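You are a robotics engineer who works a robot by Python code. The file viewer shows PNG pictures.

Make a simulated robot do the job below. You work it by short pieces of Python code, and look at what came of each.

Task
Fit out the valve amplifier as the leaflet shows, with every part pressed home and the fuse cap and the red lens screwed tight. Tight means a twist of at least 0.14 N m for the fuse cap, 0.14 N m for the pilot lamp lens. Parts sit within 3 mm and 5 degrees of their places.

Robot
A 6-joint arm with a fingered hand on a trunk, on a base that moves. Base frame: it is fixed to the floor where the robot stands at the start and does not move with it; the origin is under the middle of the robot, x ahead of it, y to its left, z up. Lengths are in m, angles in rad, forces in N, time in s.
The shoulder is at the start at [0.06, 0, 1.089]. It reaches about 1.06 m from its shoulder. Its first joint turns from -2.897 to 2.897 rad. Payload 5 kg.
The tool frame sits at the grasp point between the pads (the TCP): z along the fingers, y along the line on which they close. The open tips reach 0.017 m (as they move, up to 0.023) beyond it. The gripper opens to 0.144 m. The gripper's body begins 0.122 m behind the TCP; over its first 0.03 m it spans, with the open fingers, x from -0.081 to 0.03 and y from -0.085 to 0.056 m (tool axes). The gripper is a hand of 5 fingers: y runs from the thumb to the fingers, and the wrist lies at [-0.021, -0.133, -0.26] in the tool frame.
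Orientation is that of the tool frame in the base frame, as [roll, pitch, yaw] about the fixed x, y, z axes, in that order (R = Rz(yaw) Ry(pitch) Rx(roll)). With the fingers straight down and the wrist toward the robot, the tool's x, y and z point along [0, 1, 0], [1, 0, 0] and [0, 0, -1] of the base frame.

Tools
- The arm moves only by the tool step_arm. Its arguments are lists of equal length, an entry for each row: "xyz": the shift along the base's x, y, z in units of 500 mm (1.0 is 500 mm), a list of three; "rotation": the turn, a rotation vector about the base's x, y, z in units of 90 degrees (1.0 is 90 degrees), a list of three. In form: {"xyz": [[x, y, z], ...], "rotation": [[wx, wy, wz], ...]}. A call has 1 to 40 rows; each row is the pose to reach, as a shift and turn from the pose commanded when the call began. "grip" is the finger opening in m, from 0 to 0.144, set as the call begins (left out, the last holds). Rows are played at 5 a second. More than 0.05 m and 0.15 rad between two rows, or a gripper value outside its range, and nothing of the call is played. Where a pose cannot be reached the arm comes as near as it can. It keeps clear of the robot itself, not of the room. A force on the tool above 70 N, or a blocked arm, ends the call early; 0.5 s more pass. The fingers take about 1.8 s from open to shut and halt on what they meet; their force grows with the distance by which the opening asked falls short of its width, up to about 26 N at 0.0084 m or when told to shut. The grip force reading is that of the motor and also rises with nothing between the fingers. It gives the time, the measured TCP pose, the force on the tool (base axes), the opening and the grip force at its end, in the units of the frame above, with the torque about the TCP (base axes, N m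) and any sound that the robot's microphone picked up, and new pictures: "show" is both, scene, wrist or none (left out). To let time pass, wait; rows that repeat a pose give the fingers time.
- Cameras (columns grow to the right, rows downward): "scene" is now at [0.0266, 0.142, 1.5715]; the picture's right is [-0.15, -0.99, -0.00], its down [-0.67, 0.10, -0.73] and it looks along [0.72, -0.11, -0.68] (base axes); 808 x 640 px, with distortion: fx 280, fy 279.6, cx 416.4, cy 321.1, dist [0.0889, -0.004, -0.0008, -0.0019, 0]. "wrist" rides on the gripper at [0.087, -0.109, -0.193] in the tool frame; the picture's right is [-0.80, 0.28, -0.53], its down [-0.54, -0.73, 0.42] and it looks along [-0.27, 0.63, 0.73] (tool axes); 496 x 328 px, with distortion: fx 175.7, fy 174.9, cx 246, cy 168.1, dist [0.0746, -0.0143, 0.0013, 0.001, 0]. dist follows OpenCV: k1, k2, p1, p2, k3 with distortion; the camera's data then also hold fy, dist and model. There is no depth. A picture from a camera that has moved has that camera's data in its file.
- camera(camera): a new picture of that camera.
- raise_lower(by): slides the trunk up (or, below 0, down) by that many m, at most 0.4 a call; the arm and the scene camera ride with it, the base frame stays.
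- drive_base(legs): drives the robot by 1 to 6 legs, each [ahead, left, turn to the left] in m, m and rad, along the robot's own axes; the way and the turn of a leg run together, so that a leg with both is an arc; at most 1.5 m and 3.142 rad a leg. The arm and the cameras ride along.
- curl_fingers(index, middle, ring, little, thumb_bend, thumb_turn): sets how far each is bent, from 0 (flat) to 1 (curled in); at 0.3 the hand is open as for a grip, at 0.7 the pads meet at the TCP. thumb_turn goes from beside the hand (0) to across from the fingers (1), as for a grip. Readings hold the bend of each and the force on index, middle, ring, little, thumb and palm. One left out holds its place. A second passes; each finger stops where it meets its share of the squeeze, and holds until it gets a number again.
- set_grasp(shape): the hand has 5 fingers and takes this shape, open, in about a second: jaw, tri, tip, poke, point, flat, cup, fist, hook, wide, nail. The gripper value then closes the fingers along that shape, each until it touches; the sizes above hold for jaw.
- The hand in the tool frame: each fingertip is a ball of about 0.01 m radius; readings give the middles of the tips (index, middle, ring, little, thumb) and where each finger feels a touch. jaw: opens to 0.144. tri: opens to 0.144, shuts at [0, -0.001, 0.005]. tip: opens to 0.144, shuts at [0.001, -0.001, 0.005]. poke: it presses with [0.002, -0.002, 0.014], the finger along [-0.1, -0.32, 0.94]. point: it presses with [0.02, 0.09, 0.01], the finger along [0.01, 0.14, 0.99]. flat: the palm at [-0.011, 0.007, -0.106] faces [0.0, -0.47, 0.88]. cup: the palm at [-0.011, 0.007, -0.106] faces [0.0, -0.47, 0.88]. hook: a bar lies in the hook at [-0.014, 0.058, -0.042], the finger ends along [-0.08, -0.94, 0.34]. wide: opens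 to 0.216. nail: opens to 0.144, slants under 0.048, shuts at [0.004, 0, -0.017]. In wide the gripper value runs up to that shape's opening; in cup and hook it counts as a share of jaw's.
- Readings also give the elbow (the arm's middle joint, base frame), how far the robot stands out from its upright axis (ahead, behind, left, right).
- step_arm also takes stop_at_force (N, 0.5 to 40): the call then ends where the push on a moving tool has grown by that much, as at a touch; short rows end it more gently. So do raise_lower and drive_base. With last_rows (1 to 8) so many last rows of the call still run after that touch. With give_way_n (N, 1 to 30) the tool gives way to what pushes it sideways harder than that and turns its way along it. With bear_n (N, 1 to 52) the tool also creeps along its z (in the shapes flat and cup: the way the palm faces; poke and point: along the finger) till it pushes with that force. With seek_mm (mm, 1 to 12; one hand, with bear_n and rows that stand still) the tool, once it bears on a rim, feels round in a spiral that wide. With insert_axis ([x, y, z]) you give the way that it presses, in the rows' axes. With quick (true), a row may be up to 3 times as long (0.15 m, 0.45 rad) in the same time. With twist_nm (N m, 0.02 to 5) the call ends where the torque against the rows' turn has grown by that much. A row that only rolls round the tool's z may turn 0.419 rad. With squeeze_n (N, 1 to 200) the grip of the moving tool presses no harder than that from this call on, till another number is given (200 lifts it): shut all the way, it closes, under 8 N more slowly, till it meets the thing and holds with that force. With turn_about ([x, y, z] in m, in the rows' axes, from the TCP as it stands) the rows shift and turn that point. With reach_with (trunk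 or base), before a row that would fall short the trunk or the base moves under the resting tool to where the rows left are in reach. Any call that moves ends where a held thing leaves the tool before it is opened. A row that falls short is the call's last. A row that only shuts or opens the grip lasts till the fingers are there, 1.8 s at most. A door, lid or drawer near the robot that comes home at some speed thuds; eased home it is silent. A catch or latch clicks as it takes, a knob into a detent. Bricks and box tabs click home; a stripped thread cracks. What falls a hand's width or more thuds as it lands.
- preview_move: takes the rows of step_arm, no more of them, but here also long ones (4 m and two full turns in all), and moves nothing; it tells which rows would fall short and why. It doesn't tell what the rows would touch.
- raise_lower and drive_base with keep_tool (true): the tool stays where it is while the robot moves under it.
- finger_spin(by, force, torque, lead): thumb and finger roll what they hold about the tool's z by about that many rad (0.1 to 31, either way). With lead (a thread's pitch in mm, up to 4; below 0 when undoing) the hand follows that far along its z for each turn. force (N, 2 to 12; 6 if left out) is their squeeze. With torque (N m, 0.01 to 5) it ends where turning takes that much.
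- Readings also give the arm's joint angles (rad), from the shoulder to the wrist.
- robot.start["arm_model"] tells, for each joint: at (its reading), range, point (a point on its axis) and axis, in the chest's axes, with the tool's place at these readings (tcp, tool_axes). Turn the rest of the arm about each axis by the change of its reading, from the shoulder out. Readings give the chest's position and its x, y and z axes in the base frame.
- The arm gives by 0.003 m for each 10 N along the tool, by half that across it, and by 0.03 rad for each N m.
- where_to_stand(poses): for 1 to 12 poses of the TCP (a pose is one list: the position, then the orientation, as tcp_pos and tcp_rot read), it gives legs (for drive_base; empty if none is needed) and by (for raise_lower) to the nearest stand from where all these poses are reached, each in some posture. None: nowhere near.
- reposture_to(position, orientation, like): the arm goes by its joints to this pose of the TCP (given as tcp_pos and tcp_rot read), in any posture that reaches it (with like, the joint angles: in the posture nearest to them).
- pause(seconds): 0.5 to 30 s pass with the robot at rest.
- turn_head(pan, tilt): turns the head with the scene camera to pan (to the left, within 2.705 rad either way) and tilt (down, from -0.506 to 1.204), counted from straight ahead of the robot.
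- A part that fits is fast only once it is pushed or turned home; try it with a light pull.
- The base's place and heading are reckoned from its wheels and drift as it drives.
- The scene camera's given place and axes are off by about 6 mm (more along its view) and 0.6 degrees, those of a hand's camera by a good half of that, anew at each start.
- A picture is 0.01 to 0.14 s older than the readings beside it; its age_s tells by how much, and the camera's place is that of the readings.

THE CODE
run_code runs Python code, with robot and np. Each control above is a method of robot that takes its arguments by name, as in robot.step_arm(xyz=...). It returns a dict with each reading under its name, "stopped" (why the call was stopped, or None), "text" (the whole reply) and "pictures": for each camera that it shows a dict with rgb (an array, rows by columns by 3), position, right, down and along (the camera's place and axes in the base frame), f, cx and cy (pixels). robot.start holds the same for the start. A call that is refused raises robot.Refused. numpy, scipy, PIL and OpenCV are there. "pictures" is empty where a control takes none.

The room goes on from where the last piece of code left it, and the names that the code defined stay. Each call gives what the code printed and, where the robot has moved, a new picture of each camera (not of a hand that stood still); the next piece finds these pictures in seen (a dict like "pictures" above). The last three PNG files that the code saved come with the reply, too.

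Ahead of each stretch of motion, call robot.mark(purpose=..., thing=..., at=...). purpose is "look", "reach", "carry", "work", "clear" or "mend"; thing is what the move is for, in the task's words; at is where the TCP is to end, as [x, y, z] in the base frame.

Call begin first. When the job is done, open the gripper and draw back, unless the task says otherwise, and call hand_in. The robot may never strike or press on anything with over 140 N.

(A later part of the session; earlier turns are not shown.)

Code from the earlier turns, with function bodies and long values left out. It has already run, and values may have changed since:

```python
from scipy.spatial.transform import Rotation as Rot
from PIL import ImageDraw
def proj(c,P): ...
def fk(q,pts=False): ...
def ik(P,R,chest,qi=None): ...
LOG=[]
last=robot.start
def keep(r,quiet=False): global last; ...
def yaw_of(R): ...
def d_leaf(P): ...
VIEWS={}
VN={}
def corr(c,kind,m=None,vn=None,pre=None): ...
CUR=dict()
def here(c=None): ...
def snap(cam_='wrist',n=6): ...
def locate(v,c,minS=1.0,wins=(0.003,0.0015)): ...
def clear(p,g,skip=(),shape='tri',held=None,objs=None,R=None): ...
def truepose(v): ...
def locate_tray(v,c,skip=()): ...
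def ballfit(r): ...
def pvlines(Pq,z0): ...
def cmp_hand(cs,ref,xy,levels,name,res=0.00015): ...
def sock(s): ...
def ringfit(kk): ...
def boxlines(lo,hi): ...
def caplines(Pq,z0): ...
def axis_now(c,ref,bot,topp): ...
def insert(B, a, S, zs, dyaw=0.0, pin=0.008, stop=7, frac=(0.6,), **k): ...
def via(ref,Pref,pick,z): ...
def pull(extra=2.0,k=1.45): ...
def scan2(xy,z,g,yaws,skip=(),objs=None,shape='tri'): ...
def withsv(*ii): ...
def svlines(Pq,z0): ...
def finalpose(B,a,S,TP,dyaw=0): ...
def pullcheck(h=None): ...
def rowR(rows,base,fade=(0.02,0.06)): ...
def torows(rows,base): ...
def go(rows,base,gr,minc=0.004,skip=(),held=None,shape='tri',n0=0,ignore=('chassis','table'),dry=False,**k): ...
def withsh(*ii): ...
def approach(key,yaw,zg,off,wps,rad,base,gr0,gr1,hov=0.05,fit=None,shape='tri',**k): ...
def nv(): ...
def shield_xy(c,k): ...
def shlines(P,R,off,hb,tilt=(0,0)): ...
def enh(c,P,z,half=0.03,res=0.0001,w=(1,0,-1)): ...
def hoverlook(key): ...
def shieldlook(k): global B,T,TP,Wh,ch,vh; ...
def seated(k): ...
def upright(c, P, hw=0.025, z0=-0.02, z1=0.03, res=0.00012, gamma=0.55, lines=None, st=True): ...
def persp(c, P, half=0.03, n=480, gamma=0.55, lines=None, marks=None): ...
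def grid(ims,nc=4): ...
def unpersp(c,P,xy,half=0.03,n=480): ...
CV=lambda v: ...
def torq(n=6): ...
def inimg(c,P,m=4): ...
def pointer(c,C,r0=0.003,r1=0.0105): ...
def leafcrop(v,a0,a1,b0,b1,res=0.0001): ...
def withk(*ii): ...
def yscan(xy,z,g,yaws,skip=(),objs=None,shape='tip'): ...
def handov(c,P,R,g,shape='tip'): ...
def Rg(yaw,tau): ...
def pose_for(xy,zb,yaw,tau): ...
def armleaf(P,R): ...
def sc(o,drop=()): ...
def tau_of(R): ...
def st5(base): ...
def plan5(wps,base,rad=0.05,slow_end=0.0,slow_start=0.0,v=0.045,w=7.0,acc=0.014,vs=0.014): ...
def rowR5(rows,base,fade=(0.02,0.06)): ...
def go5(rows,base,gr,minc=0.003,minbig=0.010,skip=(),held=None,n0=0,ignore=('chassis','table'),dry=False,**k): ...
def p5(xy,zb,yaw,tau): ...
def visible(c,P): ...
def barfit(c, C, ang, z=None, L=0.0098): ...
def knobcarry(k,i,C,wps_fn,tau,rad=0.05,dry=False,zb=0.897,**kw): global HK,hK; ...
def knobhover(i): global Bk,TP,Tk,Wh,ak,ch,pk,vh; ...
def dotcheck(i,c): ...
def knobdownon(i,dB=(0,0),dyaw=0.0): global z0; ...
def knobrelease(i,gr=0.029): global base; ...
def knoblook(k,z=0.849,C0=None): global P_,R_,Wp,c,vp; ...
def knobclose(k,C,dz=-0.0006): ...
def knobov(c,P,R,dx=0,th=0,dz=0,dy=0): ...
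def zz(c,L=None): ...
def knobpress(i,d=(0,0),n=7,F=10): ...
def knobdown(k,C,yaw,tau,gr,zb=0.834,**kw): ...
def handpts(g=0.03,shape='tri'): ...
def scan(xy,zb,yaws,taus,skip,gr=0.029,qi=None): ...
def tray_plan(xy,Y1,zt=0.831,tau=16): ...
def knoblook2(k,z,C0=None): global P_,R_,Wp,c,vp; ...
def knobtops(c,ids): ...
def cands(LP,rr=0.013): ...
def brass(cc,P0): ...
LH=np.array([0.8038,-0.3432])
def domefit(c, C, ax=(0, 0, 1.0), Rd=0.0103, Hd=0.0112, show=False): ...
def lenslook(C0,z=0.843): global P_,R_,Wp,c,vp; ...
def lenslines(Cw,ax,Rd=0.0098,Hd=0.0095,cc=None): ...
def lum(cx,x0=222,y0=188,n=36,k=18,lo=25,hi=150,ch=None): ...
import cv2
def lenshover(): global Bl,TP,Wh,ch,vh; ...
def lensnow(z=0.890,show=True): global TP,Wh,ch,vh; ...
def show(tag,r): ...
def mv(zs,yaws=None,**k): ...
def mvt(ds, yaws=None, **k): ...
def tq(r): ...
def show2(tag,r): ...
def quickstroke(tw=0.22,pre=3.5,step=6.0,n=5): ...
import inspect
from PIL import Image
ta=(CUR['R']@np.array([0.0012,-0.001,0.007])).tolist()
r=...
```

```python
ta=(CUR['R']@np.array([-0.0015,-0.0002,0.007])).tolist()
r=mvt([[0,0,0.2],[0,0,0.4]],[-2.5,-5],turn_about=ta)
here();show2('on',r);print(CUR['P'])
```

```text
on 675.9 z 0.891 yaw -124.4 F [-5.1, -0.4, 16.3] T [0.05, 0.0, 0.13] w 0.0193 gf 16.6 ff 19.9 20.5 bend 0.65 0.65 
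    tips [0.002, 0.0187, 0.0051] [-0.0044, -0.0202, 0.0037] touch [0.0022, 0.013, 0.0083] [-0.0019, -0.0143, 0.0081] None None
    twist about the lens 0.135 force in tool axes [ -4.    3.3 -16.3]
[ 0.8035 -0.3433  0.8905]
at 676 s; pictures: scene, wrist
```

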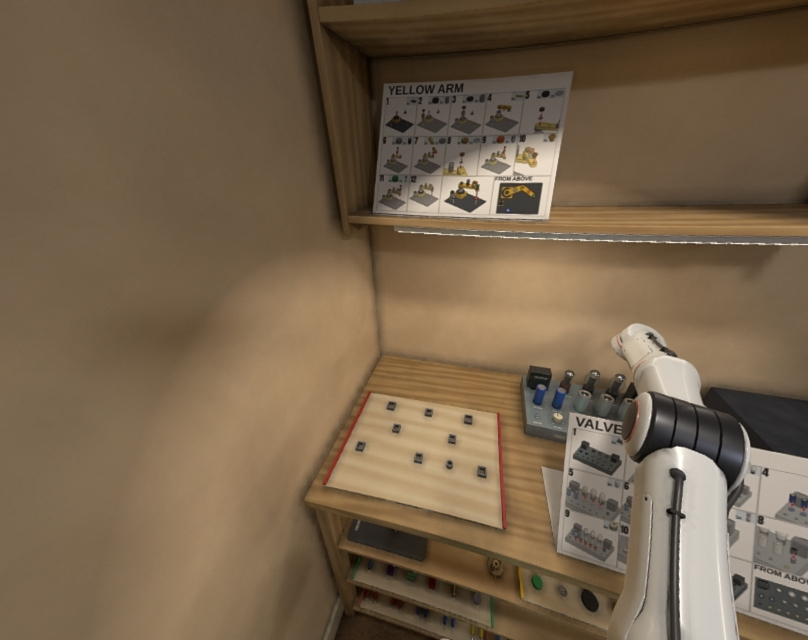

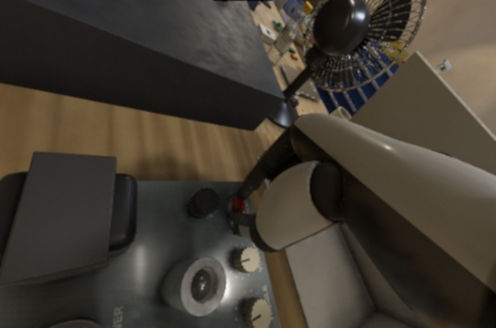

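```python
T=[]
for k in range(4):
    r=keep(robot.pause(seconds=0.5),True);show2('hold',r);T.append(tq(r))
print(np.mean(T))
for i in range(115,126):
    r=LOG[i]; print(i,r['wrist_torque'][2],r['fingertips'][0],r['fingertips'][4],r['touch'][0],r['touch'][4])
here()
Wa=snap(n=24)
va=nv();ca=locate(va,Wa)
Image.fromarray(persp(ca,np.r_[LH,0.885],half=0.022,n=800,gamma=0.6)).save('a.png')
```

```text
hold 676.4 z 0.891 yaw -124.9 F [-2.3, 0.1, 16.3] T [-0.04, 0.06, 0.01] w 0.0196 gf 16.7 ff 21.7 19.1 bend 0.65 0.65 
    tips [0.002, 0.0187, 0.0051] [-0.0052, -0.0198, 0.0026] touch [0.0023, 0.014, 0.0091] [-0.003, -0.0132, 0.0075] None None
    twist about the lens 0.012 force in tool axes [ -1.9   1.4 -16.3]
hold 676.9 z 0.8909 yaw -124.9 F [-4.0, 0.9, 15.7] T [-0.01, 0.01, 0.0] w 0.0196 gf 16.2 ff 21.7 19.0 bend 0.65 0.65 
    tips [0.002, 0.0187, 0.0051] [-0.0052, -0.0198, 0.0026] touch [0.003, 0.0133, 0.0091] [-0.0034, -0.0131, 0.0072] None None
    twist about the lens 0.003 force in tool axes [ -3.8   1.6 -15.7]
hold 677.4 z 0.8909 yaw -124.9 F [-3.2, 0.1, 15.8] T [-0.03, 0.02, 0.02] w 0.0196 gf 16.5 ff 21.7 19.2 bend 0.65 0.65 
    tips [0.002, 0.0187, 0.0051] [-0.0052, -0.0198, 0.0026] touch [0.0037, 0.0141, 0.0091] [-0.0029, -0.013, 0.0069] None None
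    twist about the lens 0.023 force in tool axes [ -2.7   1.9 -15.8]
hold 677.9 z 0.8909 yaw -124.9 F [-4.1, -0.3, 16.3] T [-0.04, 0.04, 0.05] w 0.0196 gf 16.8 ff 21.7 19.3 bend 0.65 0.65 
    tips [0.002, 0.0187, 0.0051] [-0.0052, -0.0198, 0.0026] touch [0.004, 0.0137, 0.009] [-0.0033, -0.014, 0.0067] None None
    twist about the lens 0.054 force in tool axes [ -3.2   2.7 -16.3]
0.023050376957580766
115 0.05 [-0.0004, 0.0196, 0.0054] [0.0001, -0.0226, 0.0041] [0.0008, 0.0131, 0.0059] [0.0017, -0.0141, 0.0041]
116 0.18 [0.0017, 0.0188, 0.0054] [-0.005, -0.0211, 0.0041] [0.0003, 0.0134, 0.0046] [-0.0036, -0.0141, 0.0036]
117 0.23 [0.0017, 0.0188, 0.0054] [-0.005, -0.0211, 0.0041] [-0.0007, 0.0133, 0.0051] [-0.0037, -0.0143, 0.0045]
118 0.05 [0.0048, 0.019, 0.0067] [-0.0018, -0.0207, 0.0035] [0.0055, 0.0132, 0.0058] [0.0007, -0.0143, 0.0044]
119 0.32 [0.0013, 0.0187, 0.005] [-0.0023, -0.0207, 0.0037] [0.0007, 0.0132, 0.0061] [-0.0026, -0.0141, 0.0043]
120 0.28 [0.0013, 0.0187, 0.005] [-0.0023, -0.0206, 0.0044] [0.0008, 0.0126, 0.0059] [-0.0024, -0.0142, 0.0039]
121 0.36 [0.0013, 0.0187, 0.005] [-0.0008, -0.0212, 0.0038] [0.0013, 0.0133, 0.0064] [-0.0015, -0.0132, 0.0039]
122 0.36 [0.0013, 0.0187, 0.005] [-0.0008, -0.0212, 0.0038] [0.0008, 0.0132, 0.0051] [-0.0007, -0.0139, 0.0036]
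123 0.33 [0.0013, 0.0187, 0.005] [-0.0008, -0.0212, 0.0038] [0.0016, 0.0127, 0.0058] [-0.0006, -0.0141, 0.0037]
124 0.37 [0.0013, 0.0187, 0.005] [-0.0008, -0.0212, 0.0038] [0.0021, 0.0134, 0.0061] [0.0, -0.0141, 0.0037]
125 0.39 [0.0013, 0.0187, 0.005] [-0.0008, -0.0212, 0.0038] [0.0015, 0.0128, 0.006] [-0.0002, -0.0141, 0.0048]
W174 pnp [-2.1 -0.6 -0.5 -1.2  0.1 -0.8] rms 0.17 n 12
at 678 s; pictures: scene, wrist, a.png
```

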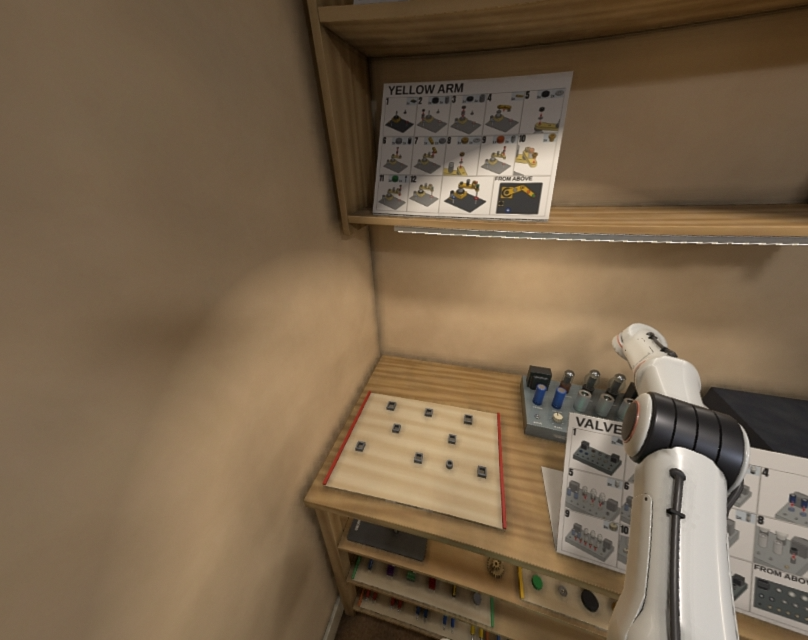

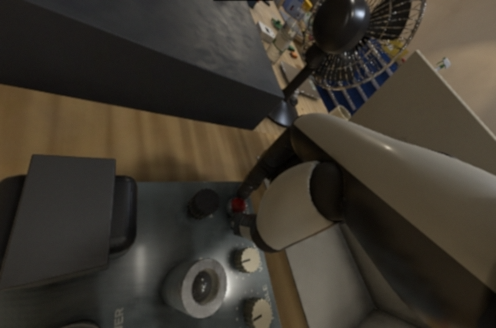

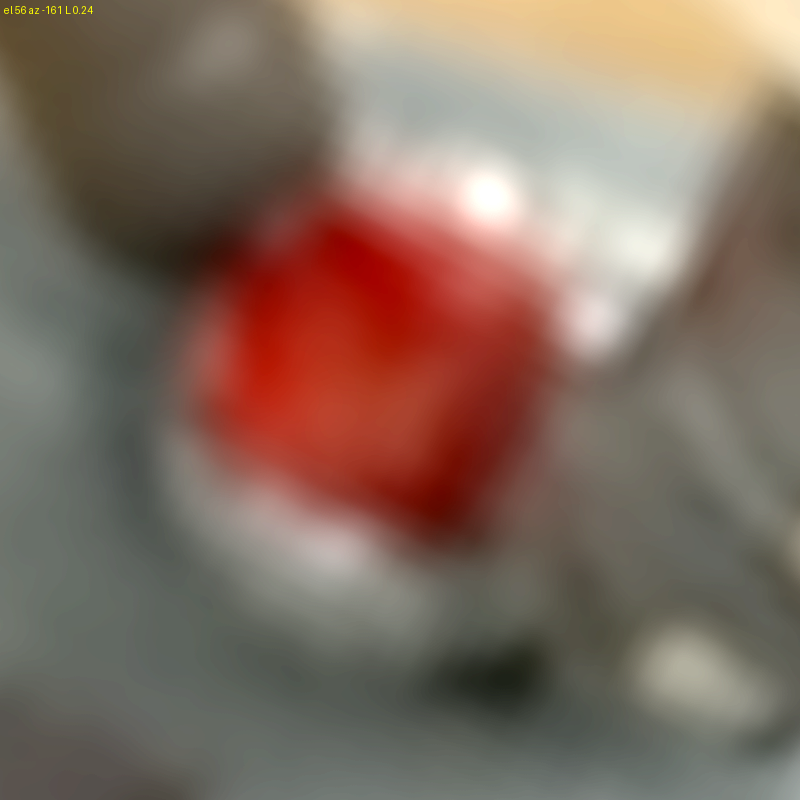

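```python
T=[]
for k in range(5):
    r=keep(robot.pause(seconds=0.5),True);show2('hold',r);T.append(tq(r))
    if T[-1]>0.22: break
print(np.round(T,2))
```

```text
hold 678.4 z 0.8909 yaw -124.9 F [-4.1, 0.3, 16.5] T [-0.03, 0.05, 0.01] w 0.0196 gf 16.5 ff 21.7 19.1 bend 0.65 0.65 
    tips [0.002, 0.0187, 0.0051] [-0.0052, -0.0198, 0.0026] touch [0.0026, 0.0139, 0.009] [-0.0028, -0.0124, 0.0069] None None
    twist about the lens 0.014 force in tool axes [ -3.5   2.2 -16.5]
hold 678.9 z 0.8909 yaw -124.9 F [-3.3, 0.0, 15.8] T [0.01, 0.05, -0.04] w 0.0196 gf 17.1 ff 21.8 19.3 bend 0.65 0.65 
    tips [0.002, 0.0187, 0.0051] [-0.0052, -0.0198, 0.0026] touch [0.0032, 0.0127, 0.009] [-0.0031, -0.0129, 0.0069] None None
    twist about the lens -0.037 force in tool axes [ -2.7   2.  -15.8]
hold 679.4 z 0.8909 yaw -124.9 F [-4.0, 0.7, 16.3] T [-0.09, 0.05, 0.03] w 0.0196 gf 16.5 ff 21.7 19.2 bend 0.65 0.65 
    tips [0.002, 0.0187, 0.0051] [-0.0052, -0.0198, 0.0026] touch [0.0029, 0.0133, 0.0099] [-0.0028, -0.0137, 0.0079] None None
    twist about the lens 0.033 force in tool axes [ -3.7   1.8 -16.3]
hold 679.9 z 0.891 yaw -124.8 F [-2.5, -0.5, 16.9] T [-0.1, 0.02, 0.11] w 0.0195 gf 16.6 ff 22.6 18.5 bend 0.65 0.65 
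    tips [0.002, 0.0187, 0.0051] [-0.0052, -0.0198, 0.0026] touch [0.0036, 0.014, 0.0095] [-0.0031, -0.0138, 0.0069] None None
    twist about the lens 0.112 force in tool axes [ -1.7   1.9 -16.9]
hold 680.5 z 0.891 yaw -124.8 F [-2.7, 0.3, 15.2] T [-0.08, 0.02, 0.09] w 0.0195 gf 16.6 ff 22.6 18.4 bend 0.65 0.65 
    tips [0.002, 0.0187, 0.0051] [-0.0052, -0.0198, 0.0026] touch [0.0026, 0.0138, 0.0091] [-0.0027, -0.0127, 0.0068] None None
    twist about the lens 0.092 force in tool axes [ -2.4   1.4 -15.2]
[ 0.01 -0.04  0.03  0.11  0.09]
at 680 s; pictures: scene, wrist
```

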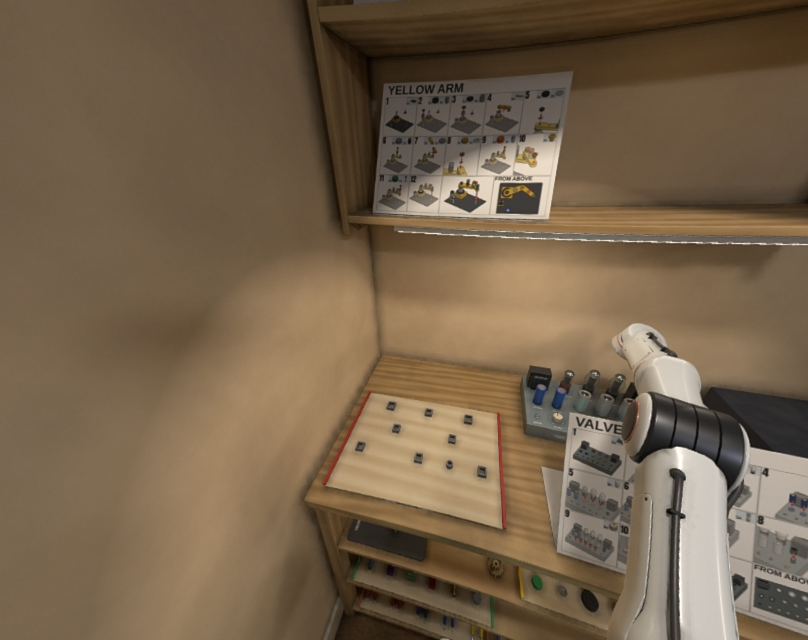

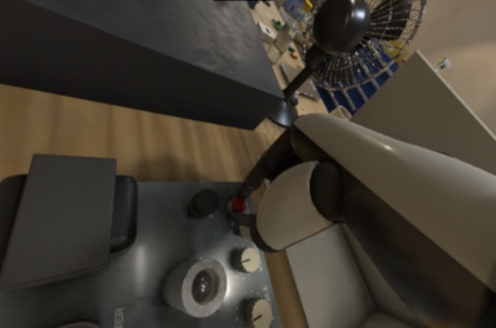

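```python
chest=np.array(last['chest position']);q=np.array(last['joint angles']);print(q,[j['range'] for j in robot.start['arm_model']['joints']] if 'joints' in robot.start['arm_model'] else robot.start['arm_model'].keys())
print(last.get("joints allow a turn about the tool's z of"))
P,R=truepose(va)
for yaw in [-125,-130,-135,-140,-145,-150,-155,-160]:
    Ry=Rot.from_euler('z',yaw-yaw_of(R),degrees=True).as_matrix()@R
    p=np.r_[LH,P[2]]-Ry@np.array([-0.001,-0.001,0])
    o=clear(np.r_[p,0],0.02,('lh',),'tip',None,R=Ry);q2,e=ik(p,Ry,chest,q);PP=fk(q2,True)[2]+chest
    o['leaf_arm']=(d_leaf(np.array([PP[5]+(PP[3]-PP[5])*t for t in np.linspace(0,1,12)]))-0.06).min()
    print(yaw,[(k,round(v*1000)) for k,v in sorted(o.items(),key=lambda t:t[1]) if k not in('chassis','table')][:5],'e %.4f'%e,np.round(q2,2))
```

```text
[ 0.305  1.023  0.     0.862 -1.185  1.803  1.435] dict_keys(['at', 'range', 'point', 'axis', 'slides', 'tcp', 'tool_axes'])
None
-125 [('K5', 16), ('fh', 19), ('S3', 22), ('leaf_arm', 46), ('K4', 59)] e 0.0000 [ 0.31  1.04  0.    0.83 -1.19  1.82  1.42]
-130 [('fh', 16), ('K5', 18), ('S3', 20), ('leaf_arm', 37), ('K4', 61)] e 0.0000 [ 0.31  1.1   0.    0.73 -1.23  1.94  1.4 ]
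-135 [('fh', 13), ('S3', 19), ('K5', 21), ('leaf_arm', 25), ('K4', 64)] e 0.0000 [ 0.32  1.18  0.    0.59 -1.28  2.07  1.36]
-140 [('leaf_arm', 0), ('fh', 10), ('S3', 19), ('K5', 23), ('T2b', 62)] e 0.0000 [ 0.32  1.29  0.    0.39 -1.38  2.27  1.26]
-145 [('leaf_arm', -21), ('fh', 7), ('S3', 20), ('K5', 26), ('T2b', 60)] e 0.0055 [ 0.33  1.38  0.    0.21 -1.5   2.46  1.16]
-150 [('leaf_arm', -21), ('fh', 4), ('S3', 21), ('K5', 28), ('T2b', 57)] e 0.0130 [ 0.34  1.38  0.    0.21 -1.51  2.51  1.19]
-155 [('leaf_arm', -20), ('fh', 1), ('S3', 23), ('K5', 31), ('bwall', 51)] e 0.0203 [ 0.34  1.38  0.    0.21 -1.52  2.56  1.23]
-160 [('leaf_arm', -20), ('fh', -2), ('S3', 25), ('K5', 34), ('bwall', 45)] e 0.0272 [ 0.35  1.38  0.    0.21 -1.53  2.61  1.27]
at 680 s; pictures: none, as the robot has not moved
```

```python
here()
ta=(CUR['R']@np.array([0.001,0.005,0.007])).tolist()
r=mvt([[0,0,0.1],[0,0,0.3]],[-2.2,-4.5],turn_about=ta,twist_nm=0.16)
here();show2('on',r);print(CUR['P'])
```

```text
on 681.4 z 0.8888 yaw -129.1 F [-3.5, 0.2, 16.4] T [-0.04, 0.02, 0.14] w 0.0194 gf 16.9 ff 22.4 19.2 bend 0.65 0.65 
    tips [0.002, 0.0187, 0.0051] [-0.0059, -0.0187, 0.0034] touch [0.0018, 0.0149, 0.0091] [-0.0043, -0.0122, 0.0067] None None
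    twist about the lens 0.143 force in tool axes [ -2.8   2.2 -16.4]
[ 0.8061 -0.3431  0.8895]
at 681 s; pictures: scene, wrist
```

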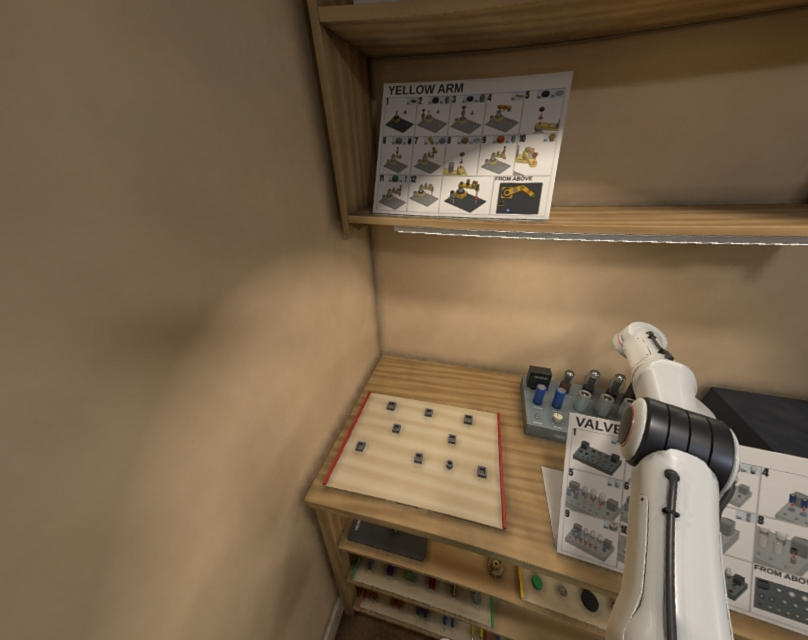

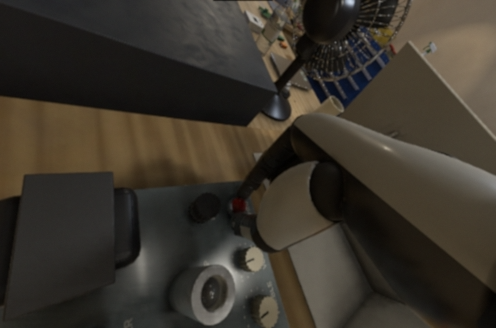

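```python
Wb=snap(n=24);vb=nv();cb=locate(vb,Wb)
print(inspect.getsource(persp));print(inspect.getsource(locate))
L=[]
for k,v in VIEWS.items():
    c=v['c']
    if 'P' in c and c['P'] is not None and np.hypot(*(c['P'][:2]-LH))<0.02 and k[0]=='W':
        print(k,np.round(c['P'],4),'yaw %.1f'%yaw_of(c['R']),c['rgb'].dtype,[kk for kk in c if kk in('time_s','t','tips')], np.round(c['tips'][0],4) if 'tips' in c else '')
```

```text
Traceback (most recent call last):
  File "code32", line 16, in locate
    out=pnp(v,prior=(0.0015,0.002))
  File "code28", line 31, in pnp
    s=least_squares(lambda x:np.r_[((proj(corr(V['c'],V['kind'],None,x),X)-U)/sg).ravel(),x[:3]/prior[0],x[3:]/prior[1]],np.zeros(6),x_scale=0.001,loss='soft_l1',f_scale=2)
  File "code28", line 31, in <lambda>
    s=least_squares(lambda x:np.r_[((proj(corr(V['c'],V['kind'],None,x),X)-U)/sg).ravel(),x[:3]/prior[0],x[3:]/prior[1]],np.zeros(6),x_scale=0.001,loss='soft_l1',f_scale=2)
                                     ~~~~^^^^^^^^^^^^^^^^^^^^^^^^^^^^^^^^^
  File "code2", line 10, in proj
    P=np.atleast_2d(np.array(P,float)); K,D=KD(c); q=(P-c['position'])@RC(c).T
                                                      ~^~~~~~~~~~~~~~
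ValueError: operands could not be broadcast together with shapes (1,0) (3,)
at 681 s; pictures: none, as the robot has not moved
```

```python
for k,v in VIEWS.items():
    c=v['c']
    if 'P' in c and c['P'] is not None and np.hypot(*(c['P'][:2]-LH))<0.02 and abs(c['P'][2]-0.895)<0.03:
        print(k,np.round(c['P'],4),'yaw %.1f'%yaw_of(c['R']),c['rgb'].dtype, np.round(c['tips'][0],4) if 'tips' in c else '', k in VN)
```

```text
W144 [ 0.8046 -0.3454  0.9096] yaw -66.1 uint8 [0.0009 0.0168 0.0059] True
W145 [ 0.8049 -0.344   0.8978] yaw -66.0 uint8 [0.0009 0.0168 0.0059] True
W146 [ 0.8055 -0.3429  0.8983] yaw -66.0 uint8 [0.0009 0.0259 0.0063] True
W147 [ 0.8044 -0.3416  0.8901] yaw -66.1 uint8 [0.0009 0.0259 0.0063] True
W148 [ 0.8044 -0.342   0.8899] yaw -66.1 uint8 [0.0122 0.0218 0.0053] True
W149 [ 0.8044 -0.3419  0.8898] yaw -66.1 uint8 [0.001  0.0253 0.0063] True
W150 [ 0.8042 -0.3431  0.8934] yaw -66.0 uint8 [0.0007 0.0179 0.0055] True
W151 [ 0.8041 -0.3421  0.892 ] yaw -66.1 uint8 [0.0012 0.0222 0.006 ] True
W152 [ 0.8043 -0.3432  0.8902] yaw -66.1 uint8 [0.0011 0.0209 0.0055] True
W153 [ 0.8048 -0.3426  0.8904] yaw -66.1 uint8 [0.001  0.0196 0.0052] True
W154 [ 0.8059 -0.3427  0.8911] yaw -98.2 uint8 [0.0011 0.0217 0.0047] True
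W155 [ 0.8052 -0.3407  0.8886] yaw -98.2 uint8 [0.0005 0.0214 0.0038] True
W156 [ 0.8043 -0.3446  0.8925] yaw -118.0 uint8 [0.0011 0.0214 0.0049] True
W157 [ 0.8043 -0.3408  0.8935] yaw -72.3 uint8 [0.0009 0.0246 0.005 ] True
W158 [ 0.8035 -0.34    0.8925] yaw -72.4 uint8 [0.0077 0.0264 0.0064] True
W159 [ 0.7939 -0.3458  0.8928] yaw -72.3 uint8 [0.0087 0.0264 0.0067] True
W160 [ 0.794  -0.3456  0.8917] yaw -72.3 uint8 [0.0104 0.0214 0.0061] True
W161 [ 0.7939 -0.342   0.893 ] yaw -72.0 uint8 [0.0092 0.0235 0.0076] True
W162 [ 0.7945 -0.345   0.891 ] yaw -72.5 uint8 [0.0087 0.022  0.0087] True
W163 [ 0.8037 -0.3424  0.8935] yaw -69.7 uint8 [0.     0.0266 0.0057] True
W164 [ 0.8051 -0.3432  0.8923] yaw -86.4 uint8 [0.0001 0.0256 0.0061] True
W165 [ 0.8044 -0.3428  0.8917] yaw -117.7 uint8 [-0.0007  0.0259  0.0062] True
W166 [ 0.8035 -0.3414  0.8955] yaw -69.8 uint8 [-0.0011  0.0259  0.0061] True
W167 [ 0.8056 -0.3426  0.8939] yaw -69.9 uint8 [0.0007 0.0168 0.0054] True
W168 [ 0.8042 -0.3404  0.8952] yaw -98.3 uint8 [0.0004 0.0265 0.0064] True
W169 [ 0.8045 -0.342   0.8983] yaw -72.0 uint8 [0.0003 0.0159 0.004 ] True
W170 [ 0.8055 -0.3418  0.8934] yaw -72.1 uint8 [0.001  0.0193 0.0053] True
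W171 [ 0.8059 -0.3419  0.8916] yaw -72.0 uint8 [0.0013 0.019  0.0064] True
W172 [ 0.8038 -0.34    0.8937] yaw -70.0 uint8 [0.0007 0.0251 0.0064] True
W173 [ 0.8033 -0.3424  0.8924] yaw -95.9 uint8 [0.0012 0.0228 0.0072] True
W174 [ 0.8043 -0.3429  0.89  ] yaw -124.9 uint8 [0.002  0.0187 0.0051] True
W175 [ 0.8061 -0.3431  0.8895] yaw -129.1 uint8 [0.002  0.0187 0.0051] False
at 681 s; pictures: none, as the robot has not moved
```

```python
def topview(k,z=0.886,half=0.017,n=340):
    V=VIEWS[k];c=corr(V['c'],V['kind'],None,VN.get(k,np.zeros(6))) if k in VN else V['c']
    c=dict(c);src=V['c'].get('f32',V['c']['rgb']).astype(np.float32)
    g=src@np.array([0.299,0.587,0.114],np.float32)
    xs=np.linspace(-half,half,n);X,Y=np.meshgrid(xs,xs)
    P=np.stack([LH[0]-Y,LH[1]-X,np.full_like(X,z)],-1).reshape(-1,3)
    U=proj(c,P).reshape(n,n,2).astype(np.float32)
    im=cv2.remap(g,U[...,0],U[...,1],cv2.INTER_LANCZOS4)
    lo,hi=np.percentile(im,[1,99.7]);im=np.clip((im-lo)/(hi-lo),0,1)**0.7
    a=Image.fromarray((im*255).astype(np.uint8)).convert('RGB');ImageDraw.Draw(a).text((3,3),k+' %.0f'%yaw_of(V['c']['R']),fill=(255,255,0));return np.array(a)
ks=[['W146','W147','W148','W149'],['W151','W157','W163','W166'],['W172','W154','W168','W173'],['W156','W165','W174','W164']]
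Image.fromarray(np.vstack([np.hstack([topview(k) for k in row]) for row in ks])).save('a.png')
```

```text
at 681 s; pictures: a.png
```

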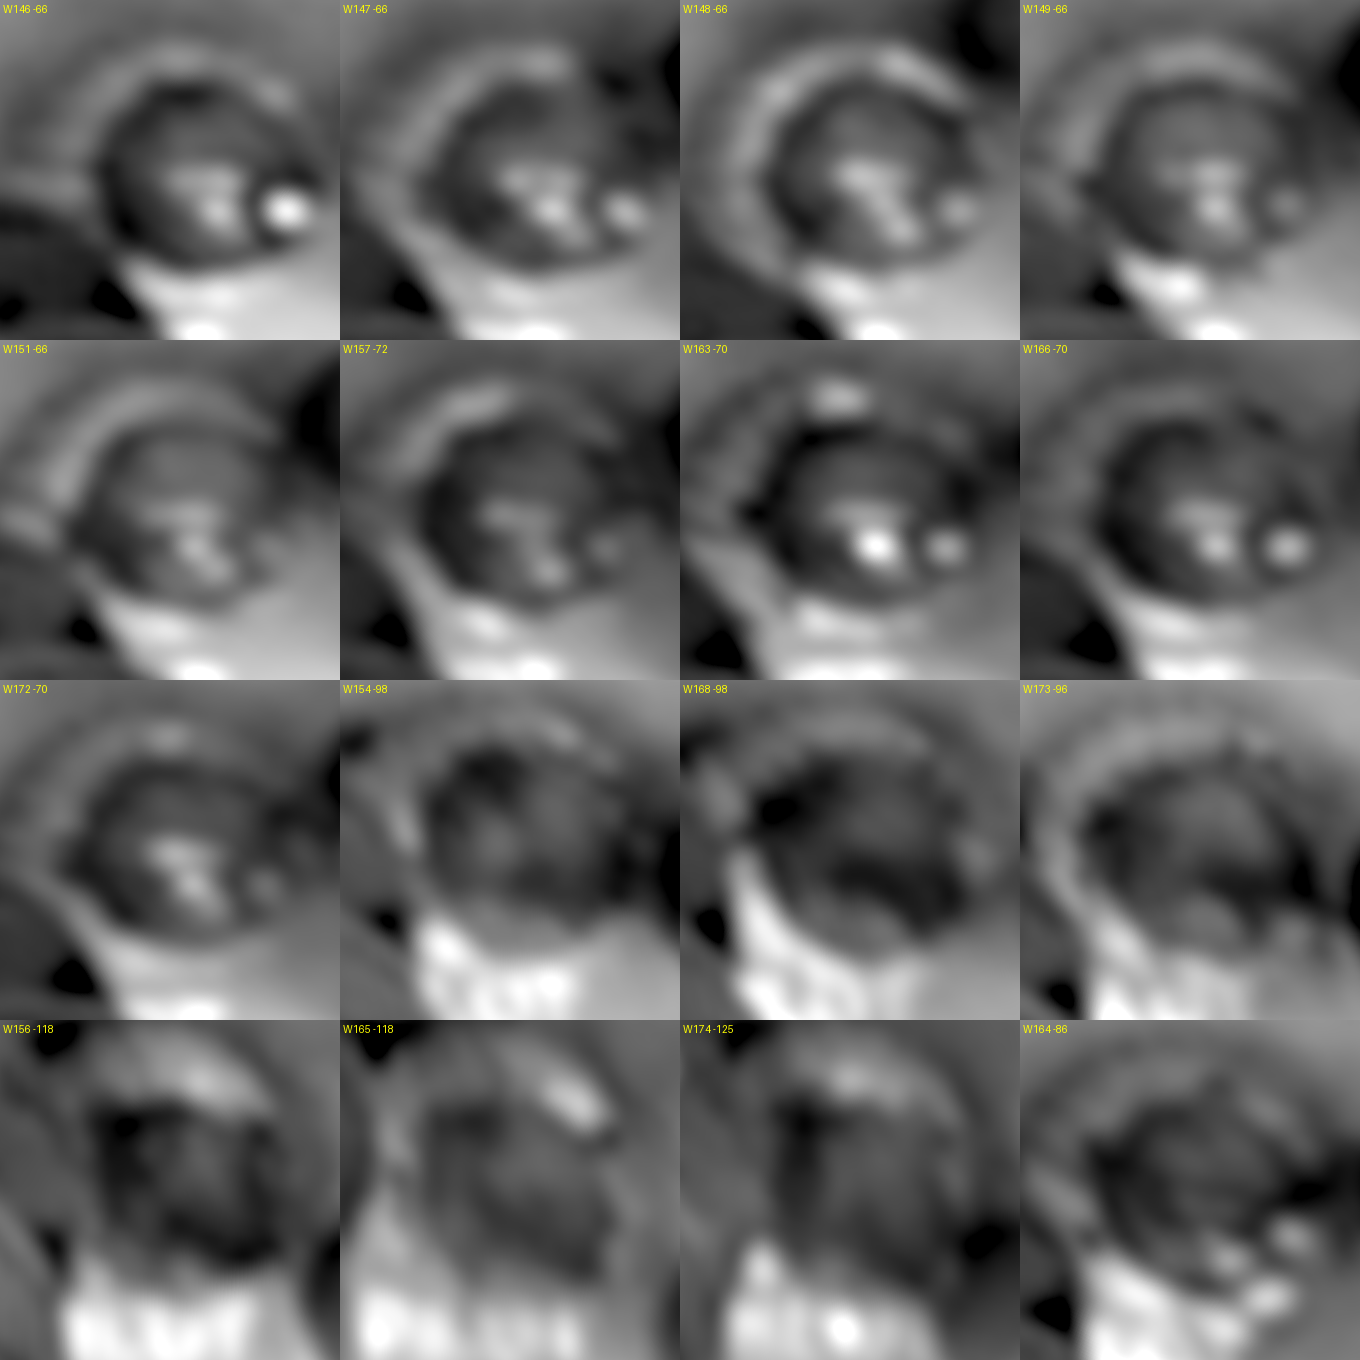

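```python
def tl(i):
    r=LOG[i];tc=r.get('touch')
    if not tc or tc[0] is None or tc[4] is None: return
    a,b=np.array(tc[0]),np.array(tc[4]);A,B=np.array(r['fingertips'][0]),np.array(r['fingertips'][4])
    print(i,'z %.4f'%r['tcp_pos'][2],'yaw %4.0f'%(np.degrees(r['tcp_rot'][2])-90),'Fz %5.1f'%r['force'][2],'T %5.2f'%r['wrist_torque'][2],'gf %4.1f'%r['gripper_force'],'ff %4.1f %4.1f'%(r['finger forces'][0],r['finger forces'][4]),'span %.1f'%(1000*np.hypot(*(a-b)[:2])),'ctr %.1f'%(1000*np.hypot(*(A-B)[:2])),'lag %4.1f'%np.degrees(np.arctan2((A-B)[0],(A-B)[1])),'di',np.round((a-A)*1000,1),'dt',np.round((b-B)*1000,1),'tz %.1f %.1f'%(a[2]*1000,b[2]*1000))
for i in list(range(115,120))+list(range(186,len(LOG))): tl(i)
```

```text
0.0 lag  2.6 di [ 0.5 -6.2  1.3] dt [1.6 8.  2.8] tz 6.3 7.0
208 z 0.8907 yaw  -98 Fz  10.1 T -0.05 gf 19.0 ff 15.1 22.2 span 27.0 ctr 38.4 lag  5.4 di [-0.2 -5.2  3.4] dt [1.4 6.1 2.3] tz 7.2 7.1
209 z 0.8907 yaw -118 Fz   9.1 T  0.16 gf  5.8 ff 10.5 16.0 span 27.0 ctr 40.5 lag  5.7 di [ 1.2 -7.2  2.5] dt [1.1 6.4 5.7] tz 6.7 8.8
210 z 0.8908 yaw -118 Fz  10.5 T  0.07 gf  5.5 ff  7.3  9.7 span 32.0 ctr 41.9 lag  7.5 di [ 1.9 -4.7  6.8] dt [2.8 5.1 4. ] tz 11.8 8.3
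214 z 0.8914 yaw  -73 Fz   6.1 T -0.04 gf  7.8 ff  7.5  2.2 span 35.0 ctr 42.4 lag  1.6 di [ 3.   0.2 10.6] dt [0.4 7.8 4. ] tz 16.2 7.9
215 z 0.8907 yaw  -72 Fz   8.5 T -0.06 gf 17.1 ff 18.4 15.1 span 26.6 ctr 39.7 lag  3.2 di [-0.7 -5.1  4.9] dt [1.1 7.9 2.7] tz 9.3 6.7
216 z 0.8904 yaw  -73 Fz  13.9 T  0.00 gf 10.9 ff 22.1 11.7 span 29.8 ctr 40.7 lag  1.4 di [ 1.2 -3.4  5.1] dt [0.7 7.5 3.3] tz 10.0 7.3
221 z 0.8926 yaw  -72 Fz   0.7 T  0.05 gf  3.0 ff  1.6  4.5 span 26.6 ctr 42.1 lag -6.6 di [ 0.5 -7.   2. ] dt [-1.1  8.4  3.2] tz 8.1 9.0
222 z 0.8929 yaw  -72 Fz   7.1 T  0.14 gf 11.3 ff  5.5 16.2 span 26.1 ctr 40.2 lag -7.9 di [ 1.2 -6.7  2.1] dt [-0.7  7.2  4.5] tz 9.1 10.0
223 z 0.8937 yaw  -72 Fz   9.3 T  0.19 gf 11.4 ff  6.5 16.7 span 24.4 ctr 37.4 lag -14.1 di [ 1.6 -6.4  3.4] dt [-1.9  6.2  5.8] tz 11.0 9.4
227 z 0.8903 yaw  -70 Fz   1.6 T -0.02 gf  6.1 ff  8.6  4.4 span 26.7 ctr 40.8 lag  2.7 di [-0.8 -6.6  2.1] dt [0.8 7.5 4.7] tz 8.1 8.3
228 z 0.8904 yaw  -70 Fz   8.0 T -0.01 gf 13.3 ff 15.9 11.2 span 26.1 ctr 40.8 lag  1.4 di [-0.1 -5.8  3.3] dt [0.4 8.9 4. ] tz 9.3 7.9
229 z 0.8915 yaw  -70 Fz  13.2 T -0.05 gf 21.8 ff 24.9 21.2 span 26.8 ctr 38.9 lag  3.7 di [-0.2 -5.8  2. ] dt [1.2 6.2 4.8] tz 8.0 8.6
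230 z 0.8917 yaw  -78 Fz  11.5 T  0.00 gf 14.2 ff 23.9 19.6 span 26.3 ctr 39.4 lag  6.9 di [-0.7 -6.1  3.1] dt [2.  6.8 5.3] tz 9.1 8.5
231 z 0.8913 yaw  -81 Fz  12.5 T  0.12 gf 14.3 ff 17.9 15.3 span 25.4 ctr 39.9 lag  5.5 di [-0.1 -7.   2.3] dt [1.5 7.4 4.9] tz 8.3 8.7
232 z 0.8902 yaw  -84 Fz  12.4 T  0.15 gf 14.5 ff 19.1 17.4 span 25.4 ctr 39.9 lag  5.5 di [-0.1 -7.7  1.6] dt [1.7 6.7 4.1] tz 7.6 7.9
233 z 0.8899 yaw  -86 Fz  12.8 T  0.17 gf  4.7 ff 14.0 13.0 span 28.3 ctr 40.3 lag  7.1 di [-0.3 -5.6  1.9] dt [2.1 6.2 6.5] tz 7.9 9.2
236 z 0.8908 yaw  -87 Fz   6.6 T  0.04 gf  7.2 ff  8.7  8.8 span 30.0 ctr 40.6 lag  0.4 di [-0.1 -6.7  1.6] dt [1.9 3.9 5.7] tz 7.8 9.6
237 z 0.8929 yaw -117 Fz  14.7 T  0.15 gf  4.8 ff 15.5 10.4 span 24.5 ctr 34.1 lag 14.1 di [-0.5 -4.   3.1] dt [1.9 5.3 5.2] tz 8.6 8.2
240 z 0.8951 yaw  -70 Fz   2.3 T  0.03 gf  5.0 ff  6.4  3.1 span 22.9 ctr 37.5 lag  0.3 di [ 0.2 -6.2  5.6] dt [-0.4  8.4  3.8] tz 11.5 7.9
241 z 0.8938 yaw  -70 Fz   8.4 T -0.01 gf  4.8 ff  8.8  5.6 span 24.4 ctr 36.1 lag  0.3 di [ 0.8 -4.2  5.5] dt [-0.8  7.6  3.9] tz 10.9 8.0
242 z 0.8939 yaw  -70 Fz  13.5 T -0.03 gf  4.7 ff 10.1  8.3 span 25.3 ctr 36.5 lag  1.1 di [ 0.1 -4.4  5.9] dt [-0.3  6.8  6.2] tz 11.3 9.3
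243 z 0.8936 yaw  -70 Fz  16.0 T -0.03 gf  5.1 ff 11.4  9.7 span 24.8 ctr 37.6 lag  1.1 di [ 0.3 -6.3  6.6] dt [0.1 6.5 6.5] tz 11.8 9.5
244 z 0.8912 yaw  -70 Fz  26.7 T -0.05 gf  4.4 ff 13.9 16.1 span 26.4 ctr 37.4 lag  0.0 di [ 0.2 -5.8  4. ] dt [-0.1  5.2  6.2] tz 9.2 9.4
245 z 0.8925 yaw  -76 Fz  25.0 T  0.08 gf  5.0 ff 13.1 16.4 span 26.0 ctr 38.6 lag  4.3 di [-1.5 -6.5  4.2] dt [1.6 6.  5.9] tz 9.4 9.2
246 z 0.8923 yaw  -79 Fz  26.2 T  0.10 gf  5.2 ff 14.6 16.3 span 25.8 ctr 39.5 lag  4.6 di [-0.5 -5.9  4.2] dt [1.  7.8 6.7] tz 9.4 9.0
247 z 0.8924 yaw  -83 Fz  24.2 T  0.13 gf  4.9 ff 14.5 15.1 span 26.2 ctr 39.0 lag  6.6 di [-0.4 -6.1  4. ] dt [0.7 6.6 5.5] tz 9.2 8.2
248 z 0.8907 yaw  -86 Fz  23.9 T  0.11 gf  5.1 ff 14.2 17.4 span 29.6 ctr 40.0 lag  6.3 di [ 0.5 -4.7  3.9] dt [2.6 5.6 5.6] tz 9.1 8.9
249 z 0.8908 yaw  -88 Fz  23.3 T  0.15 gf  4.6 ff 11.9 17.7 span 30.2 ctr 40.0 lag  6.3 di [-0.4 -6.3  3. ] dt [1.9 3.4 7.5] tz 8.2 10.8
250 z 0.8907 yaw  -90 Fz  23.3 T  0.15 gf  5.4 ff 15.8 15.0 span 30.7 ctr 40.0 lag  6.3 di [ 0.9 -3.7  4.6] dt [1.3 5.7 6.1] tz 9.8 9.4
251 z 0.8907 yaw  -93 Fz  22.7 T  0.14 gf  5.4 ff 13.9 16.8 span 30.4 ctr 40.5 lag  7.9 di [ 1.  -5.2  4.8] dt [1.7 4.9 8. ] tz 10.0 10.4
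252 z 0.8910 yaw  -96 Fz  24.0 T  0.17 gf  4.9 ff 18.0 14.1 span 30.8 ctr 40.4 lag  9.3 di [ 1.6 -3.9  6. ] dt [2.4 5.7 6.1] tz 11.2 9.2
253 z 0.8910 yaw  -98 Fz  22.6 T  0.21 gf  5.2 ff 18.6 14.0 span 32.7 ctr 39.4 lag  9.7 di [ 1.4 -3.4  5.7] dt [2.7 3.1 6. ] tz 10.9 9.1
254 z 0.8956 yaw  -98 Fz   0.5 T -0.04 gf  5.5 ff  5.1  2.7 span 19.7 ctr 35.8 lag  5.0 di [-0.1 -6.6  4. ] dt [1.5 9.5 3.5] tz 9.4 6.6
256 z 0.8996 yaw  -72 Fz   1.4 T -0.02 gf  5.1 ff  1.7  1.5 span 15.9 ctr 31.7 lag  1.1 di [ 0.2 -8.1  6.4] dt [0.6 7.7 6.6] tz 10.4 9.8
258 z 0.8994 yaw  -72 Fz   0.4 T  0.00 gf  0.1 ff  0.5  0.5 span 17.8 ctr 34.7 lag  2.0 di [ 0.4 -8.3  5.9] dt [0.9 8.6 6.7] tz 10.8 10.6
259 z 0.8934 yaw  -72 Fz   6.9 T -0.01 gf  0.0 ff  2.6  3.1 span 25.8 ctr 40.2 lag  1.7 di [-0.2 -6.6  5.3] dt [0.5 7.8 6.3] tz 10.6 10.0
260 z 0.8934 yaw  -72 Fz  10.5 T  0.00 gf  5.3 ff  8.2  8.5 span 26.7 ctr 37.8 lag  0.5 di [-0.8 -4.9  3.7] dt [-0.7  6.2  6.2] tz 10.0 9.9
261 z 0.8922 yaw  -72 Fz  19.2 T -0.04 gf  4.9 ff 10.0 13.1 span 25.9 ctr 39.3 lag  4.2 di [-1.5 -7.4  2.9] dt [1.5 5.9 4. ] tz 9.3 8.2
262 z 0.8944 yaw  -70 Fz   1.6 T -0.02 gf  5.4 ff  4.3  3.3 span 24.8 ctr 36.6 lag  2.5 di [ 0.  -4.8  5.5] dt [0.2 7.  5.2] tz 11.4 9.1
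264 z 0.8913 yaw  -70 Fz   1.8 T  0.03 gf  0.1 ff  1.0  0.7 span 56.5 ctr 48.1 lag  0.7 di [ 4.2  2.8 12.3] dt [ 4.8 -5.6 13.7] tz 18.1 18.4
265 z 0.8913 yaw  -70 Fz   6.5 T -0.05 gf  7.6 ff  8.6  9.8 span 31.2 ctr 40.2 lag  1.4 di [ 0.2 -3.7  3.6] dt [0.6 5.3 5.5] tz 9.1 9.1
266 z 0.8910 yaw  -70 Fz  11.2 T -0.07 gf 14.6 ff 16.8 16.7 span 27.1 ctr 39.4 lag  2.0 di [ 0.9 -5.5  4.1] dt [0.9 6.8 3.8] tz 9.6 8.1
267 z 0.8898 yaw  -96 Fz  17.3 T  0.14 gf 13.1 ff 18.1 20.9 span 28.6 ctr 40.7 lag 13.8 di [-1.  -6.2  3. ] dt [3.  5.3 4.9] tz 8.0 7.5
268 z 0.8896 yaw  -96 Fz  16.5 T  0.12 gf 13.2 ff 17.7 21.7 span 29.1 ctr 39.7 lag 11.2 di [ 0.9 -5.5  2.2] dt [2.9 4.9 5.9] tz 6.8 8.5
271 z 0.8907 yaw  -96 Fz   4.3 T -0.01 gf  7.6 ff  6.9  7.8 span 29.9 ctr 41.4 lag  0.4 di [ 0.6 -6.7  3.1] dt [1.1 4.8 4.9] tz 8.3 9.1
272 z 0.8908 yaw  -96 Fz   9.0 T  0.04 gf 14.4 ff 16.2 14.2 span 26.9 ctr 39.7 lag  1.4 di [ 1.  -4.8  3.6] dt [0.6 8.  4.2] tz 9.2 8.4
273 z 0.8897 yaw -119 Fz  14.0 T  0.17 gf 16.7 ff 21.8 19.4 span 26.5 ctr 39.2 lag  8.8 di [-1.1 -5.7  2.7] dt [0.7 6.8 3.3] tz 7.7 6.7
274 z 0.8910 yaw -124 Fz  16.3 T  0.13 gf 16.6 ff 19.9 20.5 span 27.6 ctr 39.4 lag  9.3 di [ 0.2 -5.7  3.2] dt [2.5 5.9 4.4] tz 8.3 8.1
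275 z 0.8910 yaw -125 Fz  16.3 T  0.01 gf 16.7 ff 21.7 19.1 span 27.7 ctr 39.2 lag 10.6 di [ 0.3 -4.7  4. ] dt [2.2 6.6 4.9] tz 9.1 7.5
276 z 0.8909 yaw -125 Fz  15.7 T  0.00 gf 16.2 ff 21.7 19.0 span 27.2 ctr 39.2 lag 10.6 di [ 1.  -5.4  4. ] dt [1.8 6.7 4.6] tz 9.1 7.2
277 z 0.8909 yaw -125 Fz  15.8 T  0.02 gf 16.5 ff 21.7 19.2 span 27.9 ctr 39.2 lag 10.6 di [ 1.7 -4.6  4. ] dt [2.3 6.8 4.3] tz 9.1 6.9
278 z 0.8909 yaw -125 Fz  16.3 T  0.05 gf 16.8 ff 21.7 19.3 span 28.6 ctr 39.2 lag 10.6 di [ 2.  -5.   3.9] dt [1.9 5.8 4.1] tz 9.0 6.7
279 z 0.8909 yaw -125 Fz  16.5 T  0.01 gf 16.5 ff 21.7 19.1 span 26.8 ctr 39.2 lag 10.6 di [ 0.6 -4.8  3.9] dt [2.4 7.4 4.3] tz 9.0 6.9
280 z 0.8909 yaw -125 Fz  15.8 T -0.04 gf 17.1 ff 21.8 19.3 span 26.4 ctr 39.2 lag 10.6 di [ 1.2 -6.   3.9] dt [2.1 6.9 4.3] tz 9.0 6.9
281 z 0.8909 yaw -125 Fz  16.3 T  0.03 gf 16.5 ff 21.7 19.2 span 27.6 ctr 39.2 lag 10.6 di [ 0.9 -5.4  4.8] dt [2.4 6.1 5.3] tz 9.9 7.9
282 z 0.8910 yaw -125 Fz  16.9 T  0.11 gf 16.6 ff 22.6 18.5 span 28.6 ctr 39.2 lag 10.6 di [ 1.6 -4.7  4.4] dt [2.1 6.  4.3] tz 9.5 6.9
283 z 0.8910 yaw -125 Fz  15.2 T  0.09 gf 16.6 ff 22.6 18.4 span 27.0 ctr 39.2 lag 10.6 di [ 0.6 -4.9  4. ] dt [2.5 7.1 4.2] tz 9.1 6.8
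284 z 0.8888 yaw -129 Fz  16.4 T  0.14 gf 16.9 ff 22.4 19.2 span 27.8 ctr 38.2 lag 11.9 di [-0.2 -3.8  4. ] dt [1.6 6.5 3.3] tz 9.1 6.7
at 681 s; pictures: none, as the robot has not moved
```

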